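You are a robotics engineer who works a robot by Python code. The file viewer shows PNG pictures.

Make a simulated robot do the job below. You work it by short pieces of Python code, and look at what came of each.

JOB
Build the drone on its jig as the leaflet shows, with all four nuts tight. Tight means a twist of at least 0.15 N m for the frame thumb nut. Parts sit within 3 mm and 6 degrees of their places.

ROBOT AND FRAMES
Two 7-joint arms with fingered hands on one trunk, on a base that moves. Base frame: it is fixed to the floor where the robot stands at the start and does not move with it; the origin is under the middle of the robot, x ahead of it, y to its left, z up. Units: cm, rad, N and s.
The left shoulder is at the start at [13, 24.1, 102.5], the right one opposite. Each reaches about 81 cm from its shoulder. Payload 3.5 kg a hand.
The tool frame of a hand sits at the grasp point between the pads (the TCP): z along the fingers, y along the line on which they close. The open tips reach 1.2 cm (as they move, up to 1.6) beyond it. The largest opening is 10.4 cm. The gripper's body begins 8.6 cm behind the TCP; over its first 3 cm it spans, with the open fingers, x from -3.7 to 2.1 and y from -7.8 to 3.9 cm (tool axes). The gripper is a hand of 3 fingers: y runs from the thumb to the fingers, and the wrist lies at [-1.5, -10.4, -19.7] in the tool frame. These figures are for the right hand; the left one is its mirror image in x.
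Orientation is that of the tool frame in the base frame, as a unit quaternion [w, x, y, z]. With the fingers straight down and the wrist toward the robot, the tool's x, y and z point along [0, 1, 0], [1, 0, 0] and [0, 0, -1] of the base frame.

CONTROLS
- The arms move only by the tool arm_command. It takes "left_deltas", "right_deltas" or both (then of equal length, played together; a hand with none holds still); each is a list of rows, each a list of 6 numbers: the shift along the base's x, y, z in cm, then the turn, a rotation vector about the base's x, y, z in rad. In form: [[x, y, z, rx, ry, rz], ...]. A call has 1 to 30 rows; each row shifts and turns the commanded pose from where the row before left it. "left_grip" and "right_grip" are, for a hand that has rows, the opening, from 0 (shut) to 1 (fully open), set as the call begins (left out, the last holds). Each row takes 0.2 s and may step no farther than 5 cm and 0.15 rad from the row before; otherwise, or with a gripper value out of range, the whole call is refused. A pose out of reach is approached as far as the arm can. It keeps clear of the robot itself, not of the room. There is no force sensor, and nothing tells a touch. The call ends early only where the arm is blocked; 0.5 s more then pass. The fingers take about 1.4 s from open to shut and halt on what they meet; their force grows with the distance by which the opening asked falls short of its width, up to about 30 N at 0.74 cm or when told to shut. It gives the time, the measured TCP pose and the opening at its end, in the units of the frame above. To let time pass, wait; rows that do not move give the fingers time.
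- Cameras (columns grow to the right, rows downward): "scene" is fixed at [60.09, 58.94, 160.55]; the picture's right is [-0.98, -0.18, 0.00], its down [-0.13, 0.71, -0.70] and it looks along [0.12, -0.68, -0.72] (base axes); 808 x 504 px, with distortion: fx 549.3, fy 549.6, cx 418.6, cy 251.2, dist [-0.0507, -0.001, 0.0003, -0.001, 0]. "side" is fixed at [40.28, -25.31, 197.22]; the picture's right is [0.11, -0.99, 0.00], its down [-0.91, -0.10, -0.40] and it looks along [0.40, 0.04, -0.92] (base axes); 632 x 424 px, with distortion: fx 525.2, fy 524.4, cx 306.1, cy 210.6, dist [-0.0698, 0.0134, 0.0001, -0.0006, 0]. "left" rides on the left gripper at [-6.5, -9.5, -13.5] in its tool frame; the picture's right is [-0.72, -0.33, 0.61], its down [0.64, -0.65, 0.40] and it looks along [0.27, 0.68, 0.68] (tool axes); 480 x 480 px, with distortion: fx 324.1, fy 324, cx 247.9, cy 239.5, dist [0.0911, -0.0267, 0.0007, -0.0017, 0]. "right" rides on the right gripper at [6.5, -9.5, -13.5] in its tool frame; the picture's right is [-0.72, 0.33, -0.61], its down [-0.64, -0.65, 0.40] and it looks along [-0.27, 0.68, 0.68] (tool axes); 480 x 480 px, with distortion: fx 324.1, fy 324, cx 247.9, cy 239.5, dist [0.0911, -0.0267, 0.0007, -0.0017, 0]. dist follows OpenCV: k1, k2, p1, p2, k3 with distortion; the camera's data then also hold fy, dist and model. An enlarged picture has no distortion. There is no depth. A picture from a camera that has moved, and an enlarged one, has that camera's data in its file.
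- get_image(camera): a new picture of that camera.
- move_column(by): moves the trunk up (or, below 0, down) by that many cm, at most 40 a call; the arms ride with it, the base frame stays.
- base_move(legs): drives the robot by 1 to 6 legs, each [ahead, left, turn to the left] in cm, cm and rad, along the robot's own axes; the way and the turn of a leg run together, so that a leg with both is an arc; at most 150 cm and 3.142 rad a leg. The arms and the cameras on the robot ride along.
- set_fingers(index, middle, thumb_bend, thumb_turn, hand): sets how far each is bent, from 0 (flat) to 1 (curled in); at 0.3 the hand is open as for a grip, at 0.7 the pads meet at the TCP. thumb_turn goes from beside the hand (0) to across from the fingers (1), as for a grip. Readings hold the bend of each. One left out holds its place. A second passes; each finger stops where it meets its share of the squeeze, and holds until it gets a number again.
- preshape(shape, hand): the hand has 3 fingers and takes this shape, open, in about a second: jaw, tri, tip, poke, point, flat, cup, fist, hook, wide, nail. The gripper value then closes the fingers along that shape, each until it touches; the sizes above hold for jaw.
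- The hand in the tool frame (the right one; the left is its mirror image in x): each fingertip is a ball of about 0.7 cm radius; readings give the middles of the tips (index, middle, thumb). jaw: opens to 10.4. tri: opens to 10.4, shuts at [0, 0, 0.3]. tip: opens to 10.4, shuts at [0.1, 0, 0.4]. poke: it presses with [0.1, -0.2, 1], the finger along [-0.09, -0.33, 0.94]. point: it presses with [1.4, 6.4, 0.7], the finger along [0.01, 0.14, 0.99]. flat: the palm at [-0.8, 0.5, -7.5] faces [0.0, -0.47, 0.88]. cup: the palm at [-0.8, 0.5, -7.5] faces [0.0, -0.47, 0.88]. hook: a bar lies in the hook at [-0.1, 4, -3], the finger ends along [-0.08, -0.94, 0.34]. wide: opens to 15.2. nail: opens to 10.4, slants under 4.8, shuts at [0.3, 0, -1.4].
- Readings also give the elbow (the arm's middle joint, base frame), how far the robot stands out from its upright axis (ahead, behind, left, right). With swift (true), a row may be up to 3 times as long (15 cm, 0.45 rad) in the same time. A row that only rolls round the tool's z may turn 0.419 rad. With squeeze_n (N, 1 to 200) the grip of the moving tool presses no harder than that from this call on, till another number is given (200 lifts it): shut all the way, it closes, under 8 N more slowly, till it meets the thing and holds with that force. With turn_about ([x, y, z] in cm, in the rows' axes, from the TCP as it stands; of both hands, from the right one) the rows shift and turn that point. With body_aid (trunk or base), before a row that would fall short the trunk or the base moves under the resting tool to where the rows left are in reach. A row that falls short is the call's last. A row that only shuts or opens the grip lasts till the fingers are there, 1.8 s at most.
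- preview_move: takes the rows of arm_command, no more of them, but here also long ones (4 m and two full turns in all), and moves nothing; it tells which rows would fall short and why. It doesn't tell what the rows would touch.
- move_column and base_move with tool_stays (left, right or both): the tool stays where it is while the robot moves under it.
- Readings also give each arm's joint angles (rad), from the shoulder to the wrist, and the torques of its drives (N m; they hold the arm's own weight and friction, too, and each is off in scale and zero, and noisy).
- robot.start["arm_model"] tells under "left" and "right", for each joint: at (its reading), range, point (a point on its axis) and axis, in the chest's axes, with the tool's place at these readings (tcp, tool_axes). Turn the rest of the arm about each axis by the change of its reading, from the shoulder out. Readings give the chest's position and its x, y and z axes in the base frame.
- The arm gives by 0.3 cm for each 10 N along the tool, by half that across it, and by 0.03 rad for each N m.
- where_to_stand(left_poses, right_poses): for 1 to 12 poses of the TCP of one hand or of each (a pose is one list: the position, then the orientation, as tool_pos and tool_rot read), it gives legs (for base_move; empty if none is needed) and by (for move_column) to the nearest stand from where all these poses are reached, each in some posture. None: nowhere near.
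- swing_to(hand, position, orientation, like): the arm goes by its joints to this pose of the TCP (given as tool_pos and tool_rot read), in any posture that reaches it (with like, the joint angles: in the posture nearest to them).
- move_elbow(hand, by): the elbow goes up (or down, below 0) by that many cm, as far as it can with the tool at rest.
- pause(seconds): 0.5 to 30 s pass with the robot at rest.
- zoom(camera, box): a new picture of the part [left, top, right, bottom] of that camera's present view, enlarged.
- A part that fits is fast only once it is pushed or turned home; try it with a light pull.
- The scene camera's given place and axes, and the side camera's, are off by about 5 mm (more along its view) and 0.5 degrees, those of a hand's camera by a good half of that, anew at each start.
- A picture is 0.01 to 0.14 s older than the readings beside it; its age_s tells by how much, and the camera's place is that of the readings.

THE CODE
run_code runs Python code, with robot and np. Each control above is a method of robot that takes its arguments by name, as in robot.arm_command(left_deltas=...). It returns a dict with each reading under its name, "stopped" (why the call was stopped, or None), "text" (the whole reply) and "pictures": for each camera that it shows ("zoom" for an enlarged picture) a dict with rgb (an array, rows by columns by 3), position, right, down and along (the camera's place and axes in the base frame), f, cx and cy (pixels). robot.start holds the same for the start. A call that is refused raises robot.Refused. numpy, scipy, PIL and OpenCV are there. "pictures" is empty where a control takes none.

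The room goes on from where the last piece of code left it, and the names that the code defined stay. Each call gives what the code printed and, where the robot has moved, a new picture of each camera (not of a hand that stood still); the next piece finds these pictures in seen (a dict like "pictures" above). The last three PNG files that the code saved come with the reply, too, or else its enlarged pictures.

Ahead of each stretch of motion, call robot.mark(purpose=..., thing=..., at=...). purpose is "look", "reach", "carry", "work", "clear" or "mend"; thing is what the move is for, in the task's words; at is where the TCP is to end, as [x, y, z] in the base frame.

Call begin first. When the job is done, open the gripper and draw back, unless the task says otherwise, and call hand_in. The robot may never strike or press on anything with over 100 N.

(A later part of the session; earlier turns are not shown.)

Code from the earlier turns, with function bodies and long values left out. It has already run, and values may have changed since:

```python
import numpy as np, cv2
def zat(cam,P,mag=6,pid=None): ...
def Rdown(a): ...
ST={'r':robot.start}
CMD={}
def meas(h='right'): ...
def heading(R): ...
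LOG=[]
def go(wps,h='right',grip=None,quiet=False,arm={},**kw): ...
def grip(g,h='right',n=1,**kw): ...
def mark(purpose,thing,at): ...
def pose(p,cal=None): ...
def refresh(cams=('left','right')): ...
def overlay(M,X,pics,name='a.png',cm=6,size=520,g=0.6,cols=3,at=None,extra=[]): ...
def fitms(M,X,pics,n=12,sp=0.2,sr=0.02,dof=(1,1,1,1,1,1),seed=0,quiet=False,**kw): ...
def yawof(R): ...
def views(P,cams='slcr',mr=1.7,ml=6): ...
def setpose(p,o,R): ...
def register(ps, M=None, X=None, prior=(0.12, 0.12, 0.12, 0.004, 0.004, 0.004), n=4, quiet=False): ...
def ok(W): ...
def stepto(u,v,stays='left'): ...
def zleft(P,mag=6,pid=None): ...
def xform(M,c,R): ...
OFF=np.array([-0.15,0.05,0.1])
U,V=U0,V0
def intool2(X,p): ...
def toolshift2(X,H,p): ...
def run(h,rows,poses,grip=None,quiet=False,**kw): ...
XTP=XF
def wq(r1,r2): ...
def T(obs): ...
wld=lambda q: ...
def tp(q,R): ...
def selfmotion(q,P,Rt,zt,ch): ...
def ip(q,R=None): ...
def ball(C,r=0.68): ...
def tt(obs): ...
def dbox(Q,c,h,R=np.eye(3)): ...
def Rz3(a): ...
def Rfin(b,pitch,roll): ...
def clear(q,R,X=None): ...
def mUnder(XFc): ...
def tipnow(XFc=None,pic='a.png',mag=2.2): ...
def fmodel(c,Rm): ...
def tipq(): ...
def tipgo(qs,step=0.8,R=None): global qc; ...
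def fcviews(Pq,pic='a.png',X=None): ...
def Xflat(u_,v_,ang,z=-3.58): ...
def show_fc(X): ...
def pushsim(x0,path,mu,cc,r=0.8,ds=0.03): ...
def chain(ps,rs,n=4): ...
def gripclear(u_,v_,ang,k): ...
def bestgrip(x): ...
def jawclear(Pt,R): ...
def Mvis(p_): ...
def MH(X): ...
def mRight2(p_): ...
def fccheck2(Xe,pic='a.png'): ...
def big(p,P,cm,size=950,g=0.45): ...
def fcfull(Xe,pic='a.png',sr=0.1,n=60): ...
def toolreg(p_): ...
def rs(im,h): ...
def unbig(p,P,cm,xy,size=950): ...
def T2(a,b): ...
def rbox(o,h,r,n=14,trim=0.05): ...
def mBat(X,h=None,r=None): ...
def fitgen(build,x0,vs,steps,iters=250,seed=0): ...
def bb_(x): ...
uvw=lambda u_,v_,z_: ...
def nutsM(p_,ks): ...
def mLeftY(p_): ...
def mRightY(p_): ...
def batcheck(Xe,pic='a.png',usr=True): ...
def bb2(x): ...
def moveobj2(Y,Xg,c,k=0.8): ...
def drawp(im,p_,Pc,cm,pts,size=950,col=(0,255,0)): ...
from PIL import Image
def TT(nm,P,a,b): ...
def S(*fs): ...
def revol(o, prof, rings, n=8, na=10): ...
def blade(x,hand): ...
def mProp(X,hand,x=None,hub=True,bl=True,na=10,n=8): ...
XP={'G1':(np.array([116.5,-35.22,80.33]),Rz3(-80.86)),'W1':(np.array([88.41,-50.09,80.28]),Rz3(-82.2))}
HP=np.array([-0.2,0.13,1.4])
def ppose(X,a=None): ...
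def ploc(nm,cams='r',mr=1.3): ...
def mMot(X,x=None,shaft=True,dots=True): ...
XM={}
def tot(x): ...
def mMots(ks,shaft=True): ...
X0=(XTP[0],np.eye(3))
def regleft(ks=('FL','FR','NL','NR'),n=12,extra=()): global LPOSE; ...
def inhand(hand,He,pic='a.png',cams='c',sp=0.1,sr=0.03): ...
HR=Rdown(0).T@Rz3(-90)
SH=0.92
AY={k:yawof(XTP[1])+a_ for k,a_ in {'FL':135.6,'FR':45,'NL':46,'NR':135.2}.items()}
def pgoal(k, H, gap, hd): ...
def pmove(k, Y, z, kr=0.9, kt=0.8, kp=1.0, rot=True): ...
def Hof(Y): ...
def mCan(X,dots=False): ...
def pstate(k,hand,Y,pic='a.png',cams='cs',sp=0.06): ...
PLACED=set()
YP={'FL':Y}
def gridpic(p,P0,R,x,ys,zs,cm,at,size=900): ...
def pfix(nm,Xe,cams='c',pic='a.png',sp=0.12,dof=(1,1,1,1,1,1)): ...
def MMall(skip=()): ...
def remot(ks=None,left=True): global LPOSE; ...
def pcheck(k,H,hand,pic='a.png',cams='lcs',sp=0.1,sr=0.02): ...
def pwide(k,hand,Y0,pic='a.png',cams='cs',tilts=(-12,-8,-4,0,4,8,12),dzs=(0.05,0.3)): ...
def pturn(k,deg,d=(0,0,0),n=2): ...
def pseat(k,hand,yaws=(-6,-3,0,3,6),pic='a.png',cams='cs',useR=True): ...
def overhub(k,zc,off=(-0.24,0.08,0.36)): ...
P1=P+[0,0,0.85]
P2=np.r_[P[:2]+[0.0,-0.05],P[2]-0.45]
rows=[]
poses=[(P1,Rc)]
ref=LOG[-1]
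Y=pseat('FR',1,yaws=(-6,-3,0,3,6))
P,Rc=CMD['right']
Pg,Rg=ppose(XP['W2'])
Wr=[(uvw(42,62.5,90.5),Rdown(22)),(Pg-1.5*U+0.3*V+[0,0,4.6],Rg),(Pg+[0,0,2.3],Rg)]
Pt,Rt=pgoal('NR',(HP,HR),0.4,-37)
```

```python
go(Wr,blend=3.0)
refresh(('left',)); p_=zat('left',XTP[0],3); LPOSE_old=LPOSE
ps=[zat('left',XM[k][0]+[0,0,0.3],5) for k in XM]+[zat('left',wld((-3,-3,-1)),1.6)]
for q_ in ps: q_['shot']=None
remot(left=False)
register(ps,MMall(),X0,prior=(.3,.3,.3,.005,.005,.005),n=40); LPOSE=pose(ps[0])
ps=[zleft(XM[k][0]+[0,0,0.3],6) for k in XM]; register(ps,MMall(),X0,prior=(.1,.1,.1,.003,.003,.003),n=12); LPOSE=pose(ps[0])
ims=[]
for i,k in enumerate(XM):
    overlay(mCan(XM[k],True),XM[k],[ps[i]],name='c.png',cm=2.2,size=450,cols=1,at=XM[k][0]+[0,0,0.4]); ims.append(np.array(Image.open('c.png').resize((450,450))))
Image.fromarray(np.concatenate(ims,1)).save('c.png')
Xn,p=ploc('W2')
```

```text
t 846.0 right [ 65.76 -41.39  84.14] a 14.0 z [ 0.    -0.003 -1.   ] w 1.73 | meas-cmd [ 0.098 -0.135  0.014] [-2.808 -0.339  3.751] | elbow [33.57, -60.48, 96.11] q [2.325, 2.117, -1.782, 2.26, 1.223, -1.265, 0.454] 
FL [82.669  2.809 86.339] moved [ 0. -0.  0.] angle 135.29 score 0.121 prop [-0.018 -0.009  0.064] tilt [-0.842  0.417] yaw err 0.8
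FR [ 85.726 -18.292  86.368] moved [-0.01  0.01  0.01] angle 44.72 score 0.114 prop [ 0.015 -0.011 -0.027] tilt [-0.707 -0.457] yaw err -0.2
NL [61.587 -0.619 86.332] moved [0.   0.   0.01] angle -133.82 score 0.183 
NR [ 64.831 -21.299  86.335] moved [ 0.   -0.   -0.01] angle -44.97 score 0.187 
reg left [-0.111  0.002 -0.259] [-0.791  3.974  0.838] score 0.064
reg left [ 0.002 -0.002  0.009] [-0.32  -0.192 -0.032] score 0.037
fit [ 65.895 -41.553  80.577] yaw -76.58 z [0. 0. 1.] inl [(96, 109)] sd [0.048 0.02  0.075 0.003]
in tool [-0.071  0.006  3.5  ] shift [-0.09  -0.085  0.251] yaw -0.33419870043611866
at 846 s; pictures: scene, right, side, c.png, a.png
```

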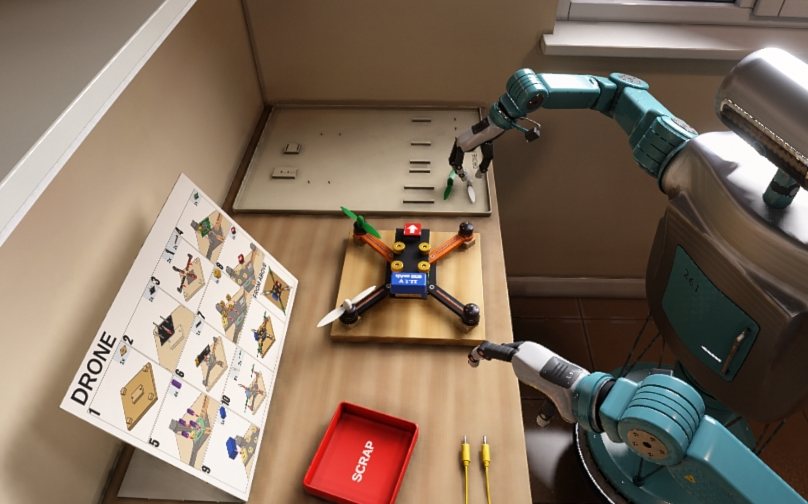

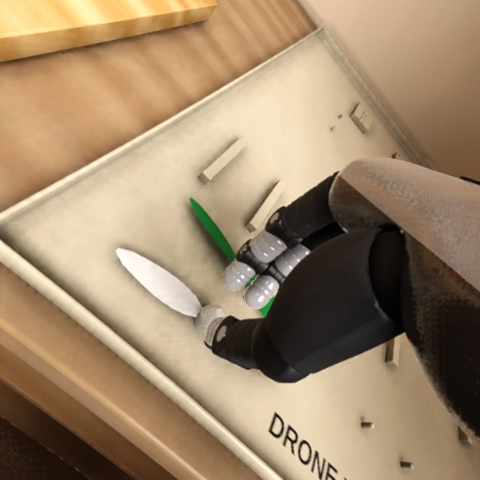

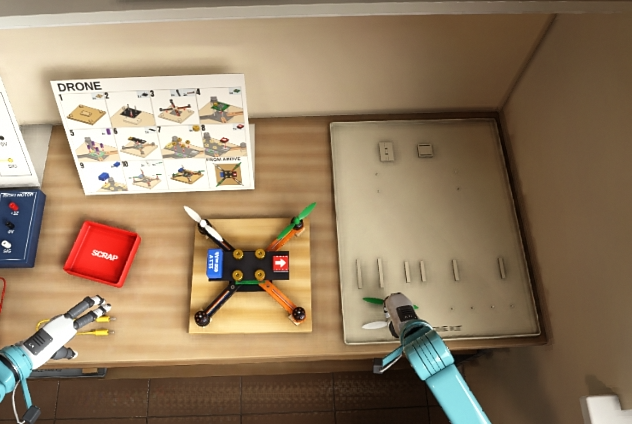

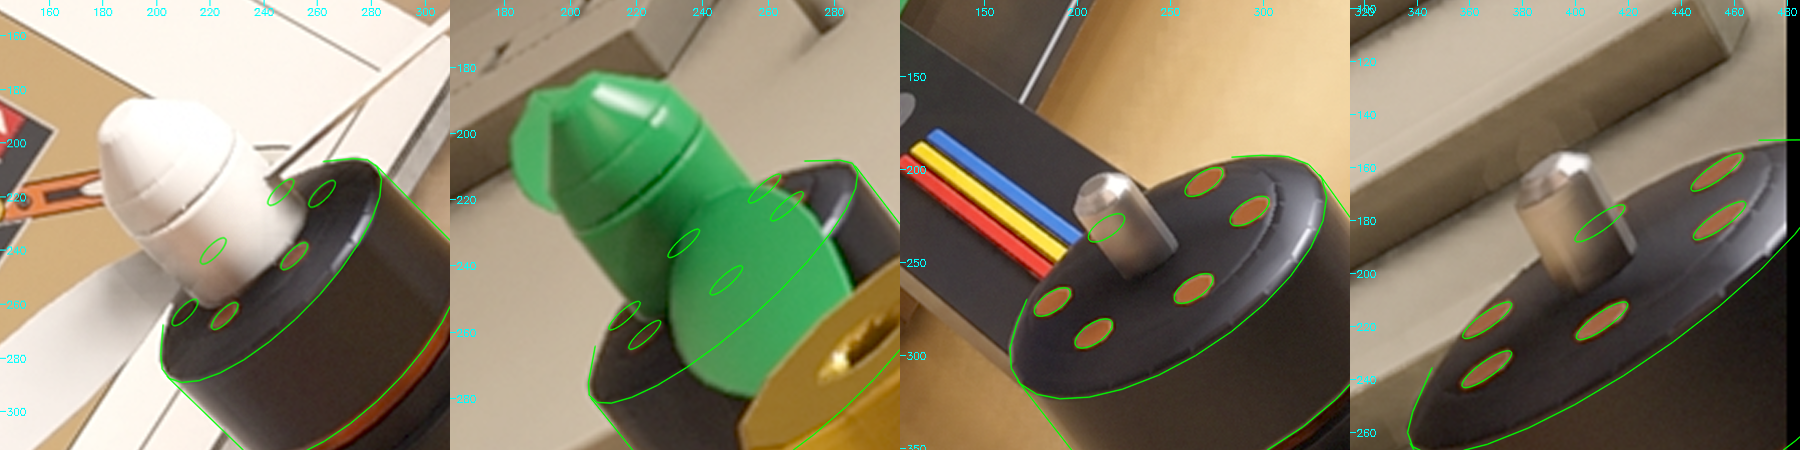

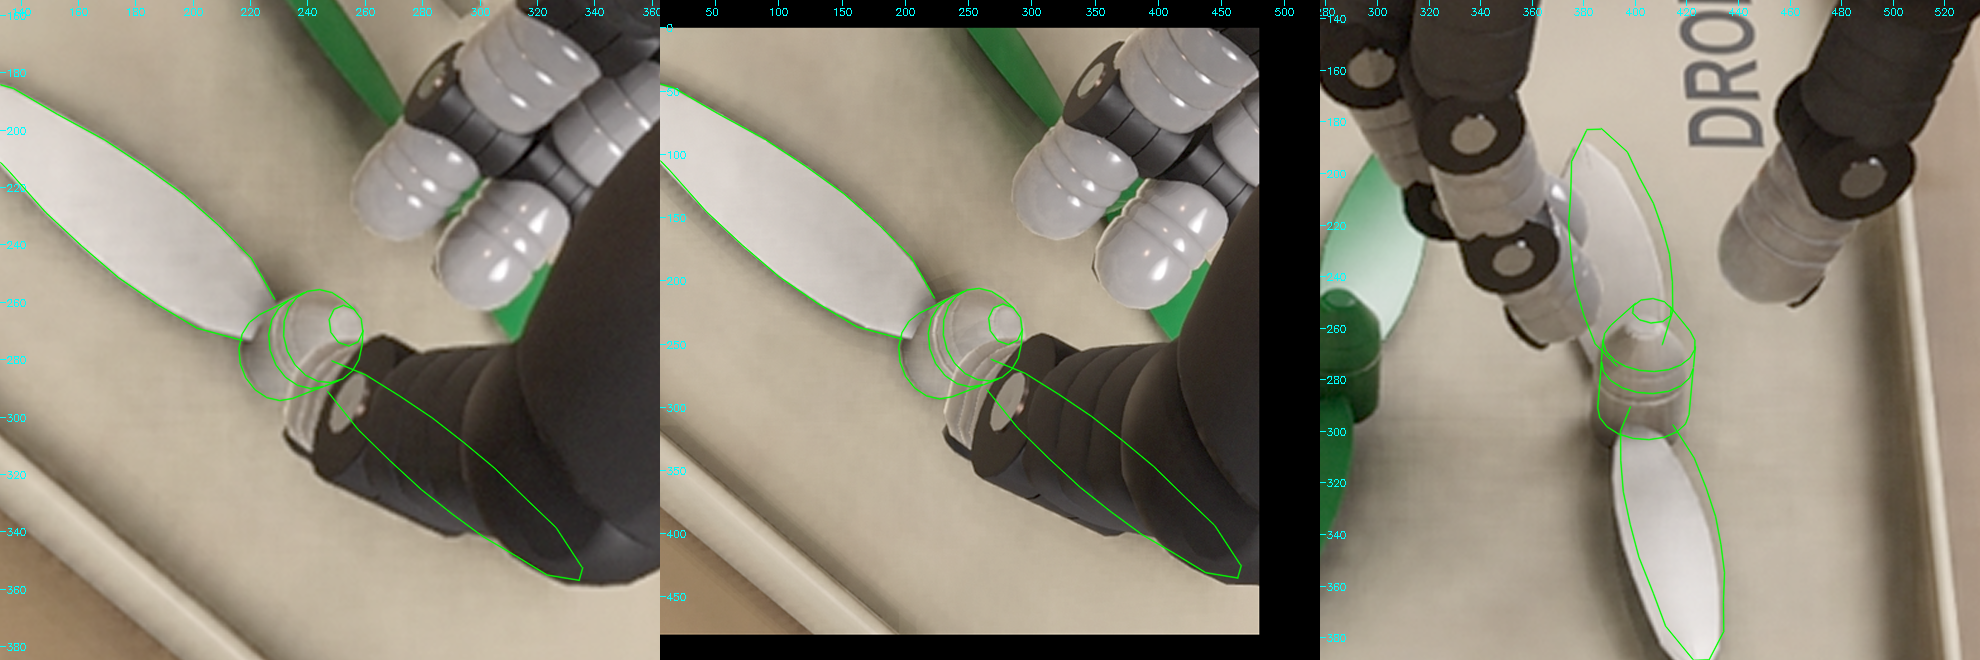

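```python
def ptake(nm,Xn,p,z=1.43):
    Pg,Rg=toolshift2(Xn,np.array([-0.22,0.06,z+0.03]),p); go([(Pg,None)],step=1.5)
    refresh(); Xn2,p2=ploc(nm); h=intool2(Xn2,p2)[0]; return Xn2,p2,h
Xn,p,h=ptake('W2',Xn,p)
if abs(h[0]+0.22)<0.22 and abs(h[1]-0.06)<0.25 and 1.28<h[2]<1.52:
    grip(0.05,squeeze_n=6); H,Xn=inhand(-1,(np.array([-0.25,0,h[2]]),HR))
```

```text
t 847.1 right [ 65.64 -41.13  82.07] a 14.0 z [ 0.    -0.003 -1.   ] w 1.73 | meas-cmd [ 0.067  0.003 -0.016] [-2.808 -0.339  3.751] | elbow [32.94, -60.41, 96.45] q [2.3, 2.129, -1.847, 2.265, 1.169, -1.196, 0.475] 
fit [ 65.852 -41.465  80.191] yaw -75.83 z [0. 0. 1.] inl [(92, 108)] sd [0.041 0.017 0.055 0.004]
in tool [-0.343  0.15   1.663] shift [-0.133  0.004 -0.136] yaw 0.416628965326467
at 847 s; pictures: scene, right, side, a.png
```

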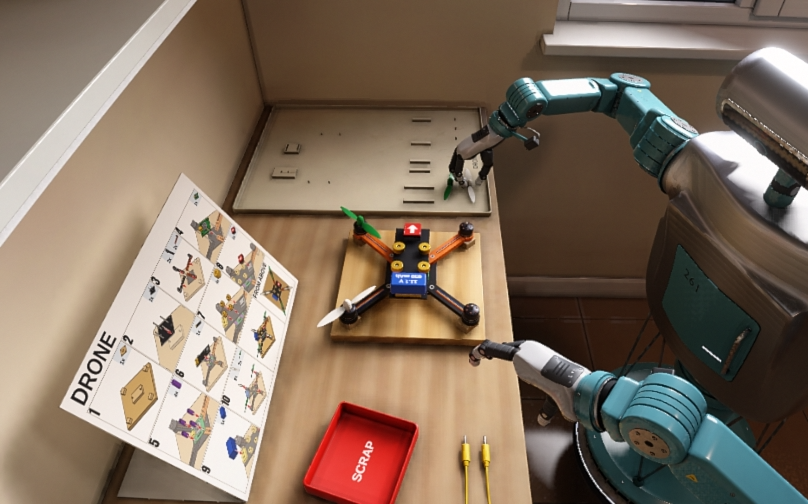

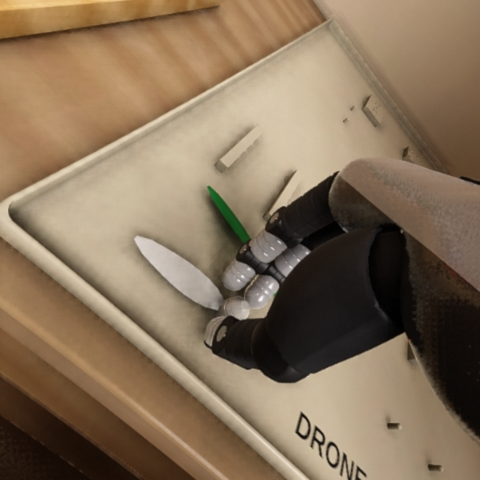

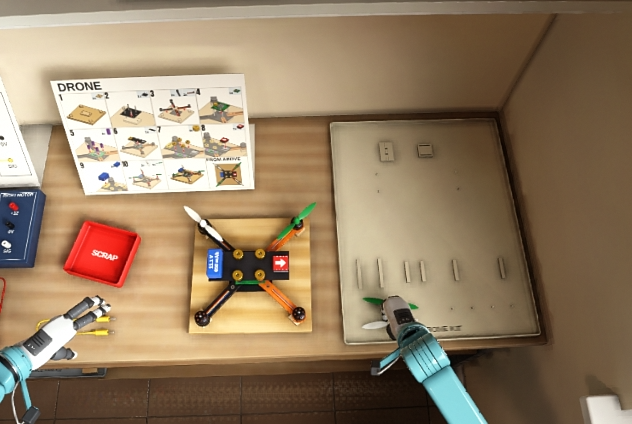

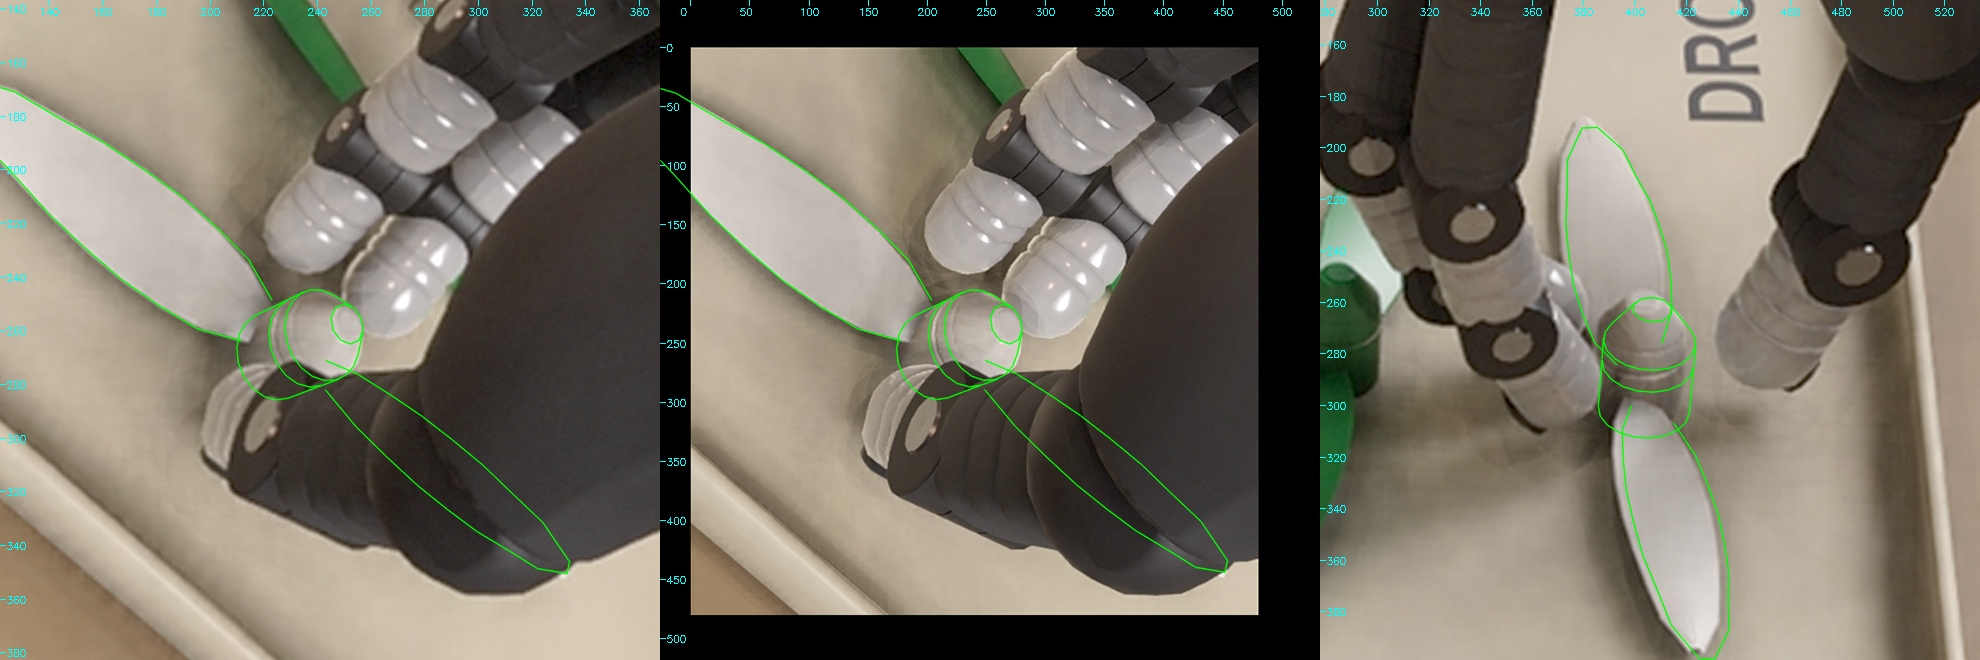

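```python
Pg,Rg=toolshift2(Xn,np.array([-0.25,0.08,1.41]),p); P,Rc=CMD['right']; print(Pg-P)
run('right',[list(Pg-P)+[0,0,0]],[(P,Rc),(Pg,Rc)],quiet=True)
grip(0.05,squeeze_n=6); H,Xn=inhand(-1,(np.array([-0.25,0,1.42]),HR))
```

```text
[ 0.091 -0.075 -0.253]
t 848.5 right [ 65.75 -41.11  81.94] a 14.0 z [ 0.    -0.003 -1.   ] w 0.54 | meas-cmd [0.086 0.098 0.107] [-2.808 -0.339  3.751] | elbow [33.01, -60.4, 96.44] q [2.3, 2.126, -1.85, 2.264, 1.168, -1.192, 0.475] 
  tips [[0.59, 0.86, 0.39], [-1.1, 1.17, 0.38], [0.01, -1.12, 0.27]] [0.69, 0.67, 0.67, 1.0]
fit [ 65.879 -41.566  80.438] yaw -75.41 z [0.061 0.048 0.997] inl [(82, 94), (48, 65)] sd [0.035 0.016 0.044 0.007 0.013 0.004]
in tool [-0.405 -0.039  1.513] turn [ 4.091 -1.643 -0.727]
at 849 s; pictures: scene, right, side, a.png
```

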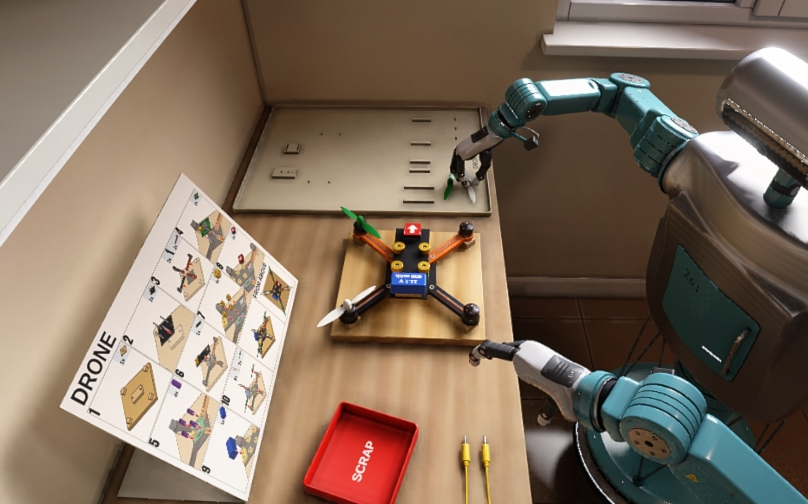

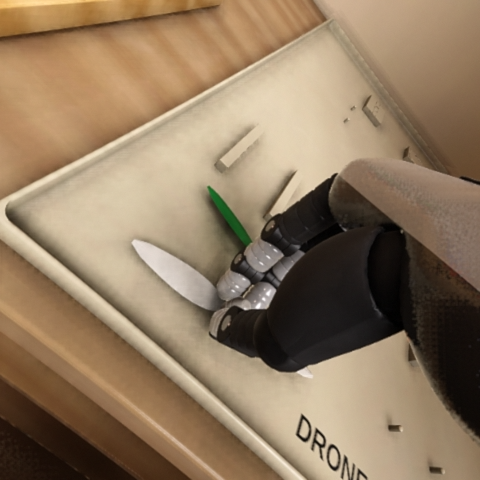

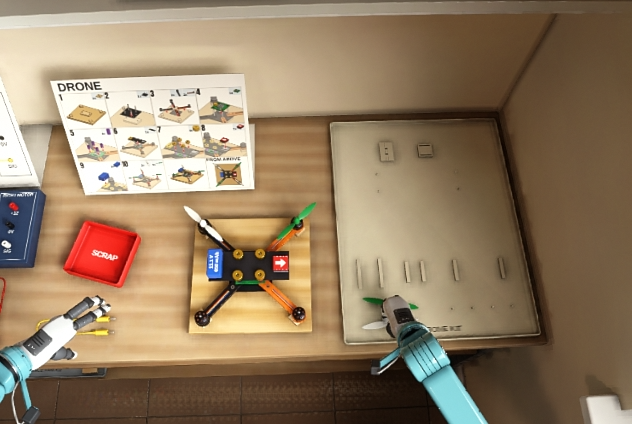

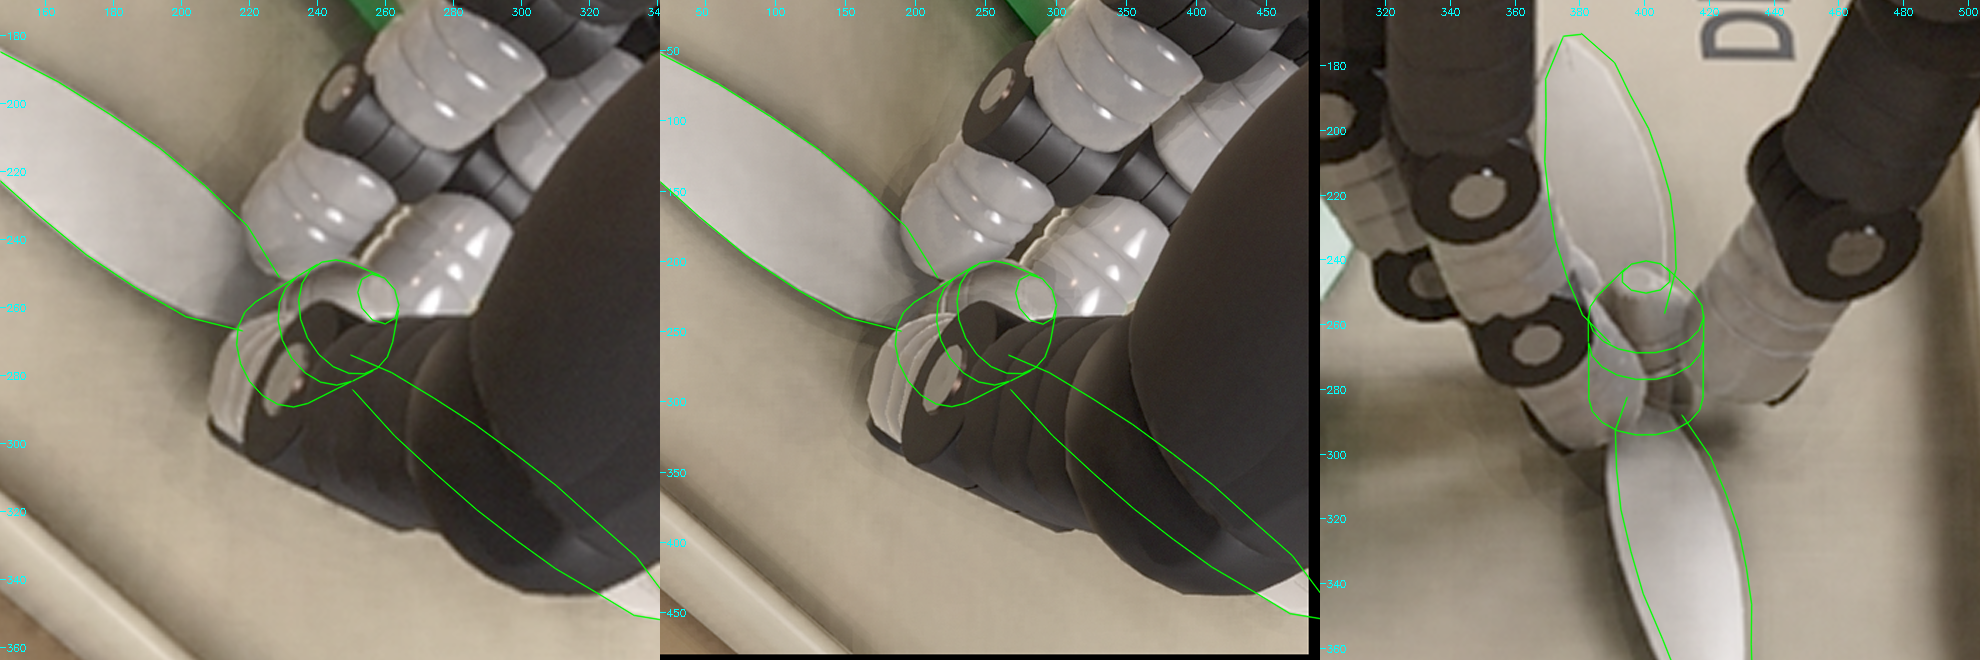

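```python
mark('carry','white propeller',XM['NR'][0]+[0,0,1.5])
P,Rc=CMD['right']
run('right',[[0,0,z_,0,0,0] for z_ in (0.5,1.0,0.8)],[(P+[0,0,z_],Rc) for z_ in (0,.5,1.5,2.3)])
print(ST['r']['right_fingertips'])
H,Xn=inhand(-1,H)
```

```text
t 849.6 right [ 65.63 -41.18  84.28] a 14.0 z [ 0.    -0.003 -1.   ] w 0.53 | meas-cmd [-0.034  0.028  0.147] [-2.808 -0.339  3.751] | elbow [33.35, -60.36, 96.39] q [2.349, 2.117, -1.817, 2.264, 1.203, -1.271, 0.461] 
[[0.59, 0.86, 0.39], [-1.1, 1.17, 0.38], [-0.01, -1.21, 0.32]]
fit [ 65.711 -41.734  82.566] yaw -77.42 z [0.055 0.064 0.996] inl [(83, 90), (53, 62)] sd [0.035 0.016 0.045 0.007 0.012 0.005]
in tool [-0.424 -0.074  1.52 ] turn [ 3.853 -2.603  1.434]
at 850 s; pictures: scene, right, side, a.png
```

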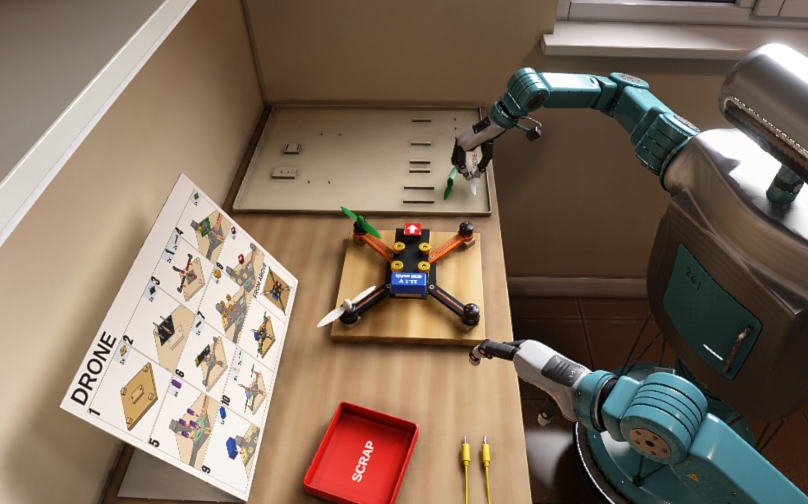

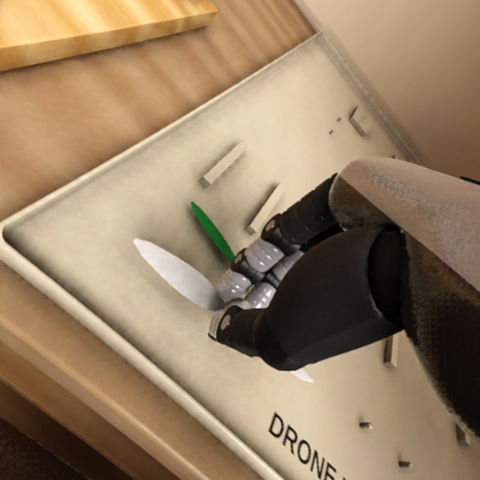

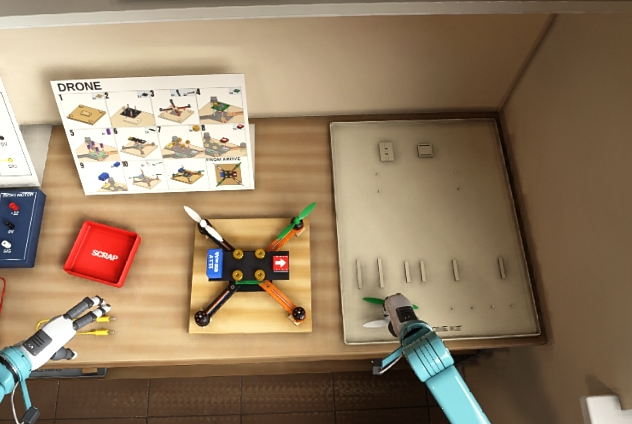

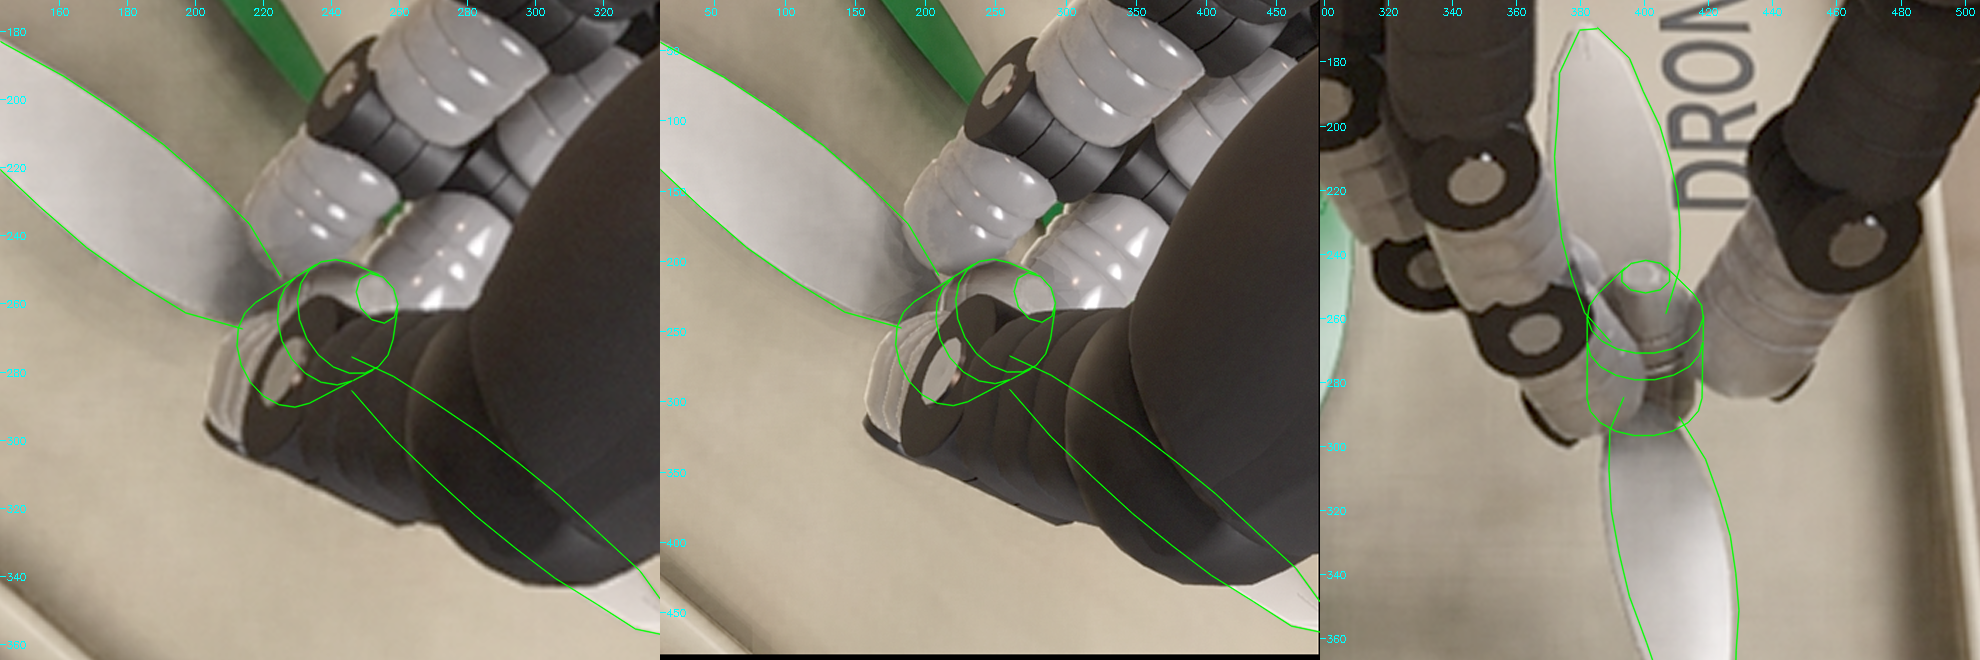

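```python
P,Rc=CMD['right']
Pt,Rt=pgoal('NR',H,0.45,-37); print(Pt,heading(Rt),Rt[:,2])
W=[(uvw(47,60,88.5),Rdown(5)),(uvw(38,61.5,91),Rdown(-22)),(Pt+1.0*U+[0,0,1.3],Rt),(Pt,Rt)]
if ok(W): go(W,blend=2.5)
ref=LOG[-1]
def pcheck(k,H,hand,pic='a.png',cams='lcs',sp=0.1,sr=0.025,useR=True):
    refresh(); c,R=meas(); Xe=(c+R@H[0]-OFF,R@H[1])
    C=XM[k][0]+[0,0,1.2]; v=dict(zip(cams,views(C,cams,ml=6 if k!='NL' else 4)))
    lb=zleft(C,2.4 if k!='NL' else 1.5); others=[zleft(XM[j][0]+[0,0,0.3],6) for j in XM if j!=k]
    register([v['l'],lb]+others,MMall(),X0,prior=(.06,.06,.06,.002,.002,.002),n=6); v['L']=lb
    r_=zat('right',C,1.4); rb=zat('right',C-[0,0,1.5],3.5); rw=zat('right',XTP[0],1.0)
    def MR(p_): return xform(mMot(XM[k],shaft=False)(p_),XM[k][0]-X0[0],XM[k][1])
    register([rb],MR,X0,prior=(.15,.15,.1,.0005,.0005,.0005),n=16); setpose(r_,*pose(rb)); v['r']=r_
    vs=[v[c_] for c_ in v if useR or c_!='r']
    Y=fitms(mProp(Xe,hand),Xe,vs,n=40,sp=sp,sr=sr,prior=(.3,.3,.3,.05,.05,.1),rng=(0.15,0.1,0.06,0.04))
    B=Y[0]-XM[k][0]; print('hub bottom - can top',B,'tilt',np.degrees(Y[1][:2,2]),'yaw err',(yawof(Y[1])-AY[k]+90)%180-90)
    if pic: overlay(mProp(Y,hand),Y,[v[c_] for c_ in v if c_!='L'],name=pic,cm=4.5,size=750,cols=2,at=C,extra=[(mMot(XM[k]),XM[k])])
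    return Y,v,B
Y,v,B=pcheck('NR',H,-1); H=Hof(Y); print(H[0])
```

```text
[ 64.863 -20.942  89.344] -35.507262492393785 [ 0.081 -0.003 -0.997]
10 rows: every row is in reach
elbow min z 98 max u 65 end [ 57. -43. 103.] min margins [ 0.68  0.49  0.8   0.14  1.67 -0.18  0.82] q end [ 1.85  1.06 -1.35  2.3   1.09 -2.18  2.18]
t 852.1 right [ 64.99 -20.9   89.4 ] a -35.2 z [ 0.077 -0.005 -0.997] w 0.59 | meas-cmd [0.127 0.042 0.056] [-2.559  4.132  5.911] | elbow [55.88, -44.16, 109.43] q [2.299, 1.049, -1.843, 2.293, 1.239, -1.976, 2.276] 
reg left [-0.178 -0.047  0.274] [ 2.172 -2.839 -0.538] score 0.052
reg right [-0.045  0.175  0.393] [ 1.784  1.046 -0.429] score 0.135
fit [ 64.767 -21.332  87.958] yaw -129.44 z [0.04  0.021 0.999] inl [(55, 66), (66, 84), (37, 46), (68, 83), (72, 91)] sd [0.007 0.009 0.008 0.006 0.006 0.002]
hub bottom - can top [-0.064 -0.033  1.623] tilt [2.276 1.21 ] yaw err -2.5840046150849503
[-0.581 -0.174  1.311]
at 852 s; pictures: scene, right, side, a.png
```

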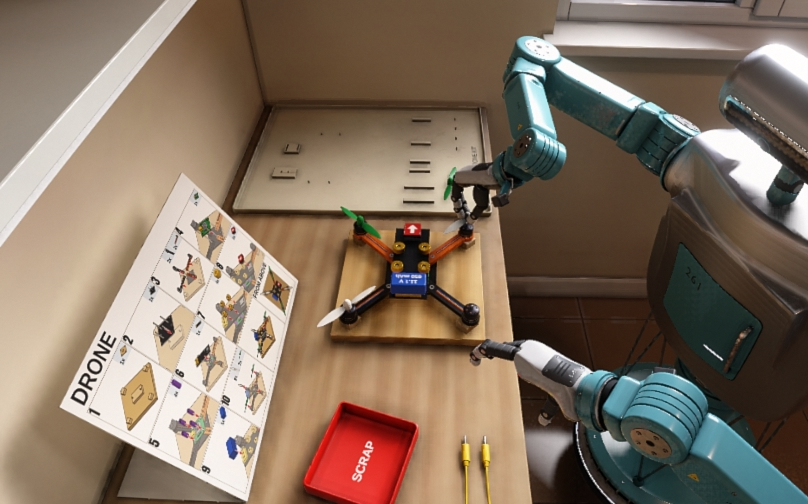

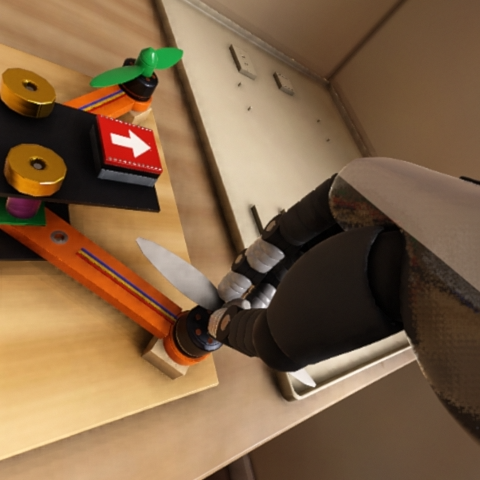

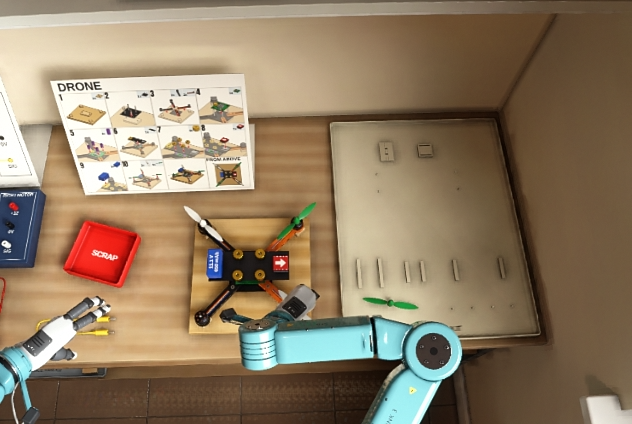

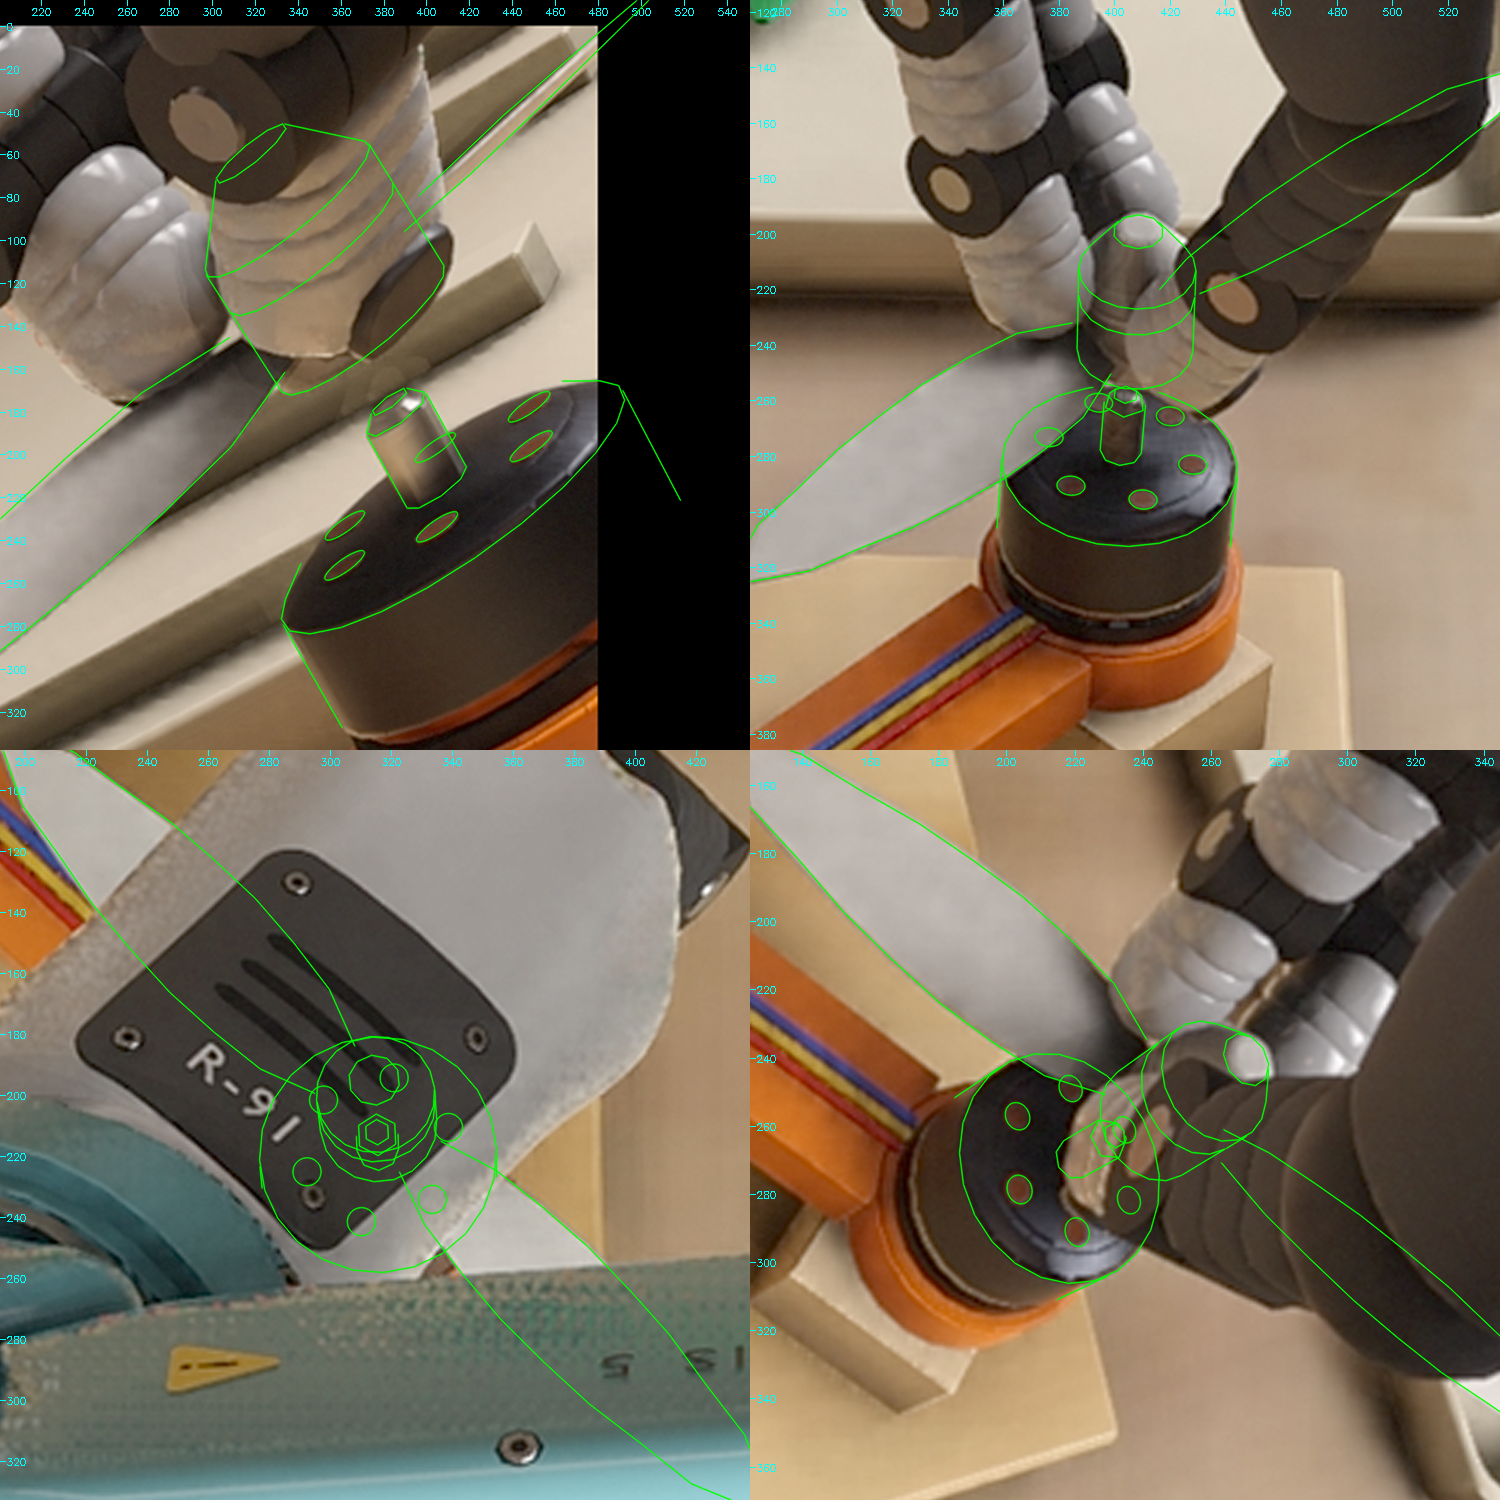

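```python
LPOSE=pose(v['l'])
go([pmove('NR',Y,SH+0.12,kr=1.1)],step=0.5,rstep=0.04); ref=LOG[-1]
Y,v,B=pcheck('NR',H,-1,sp=0.08); H=Hof(Y); print(H[0])
```

```text
t 853.4 right [ 64.78 -20.9   88.93] a -32.6 z [ 0.113  0.014 -0.994] w 0.49 | meas-cmd [-0.085  0.015  0.152] [-4.833 -0.719  3.463] | elbow [55.48, -44.35, 111.2] q [2.379, 1.054, -1.981, 2.342, 1.189, -1.887, 2.299] 
reg left [0.177 0.092 0.006] [-0.227 -0.387  0.282] score 0.050
reg right [0.179 0.187 0.125] [-1.497  2.461  1.306] score 0.113
fit [ 64.872 -21.309  87.317] yaw -127.75 z [-0.022  0.046  0.999] inl [(45, 55), (62, 78), (47, 59), (68, 88), (61, 78)] sd [0.008 0.009 0.008 0.006 0.007 0.002]
hub bottom - can top [ 0.041 -0.009  0.982] tilt [-1.258  2.633] yaw err -0.8947117690833295
[-0.443  0.011  1.491]
at 853 s; pictures: scene, right, side, a.png
```

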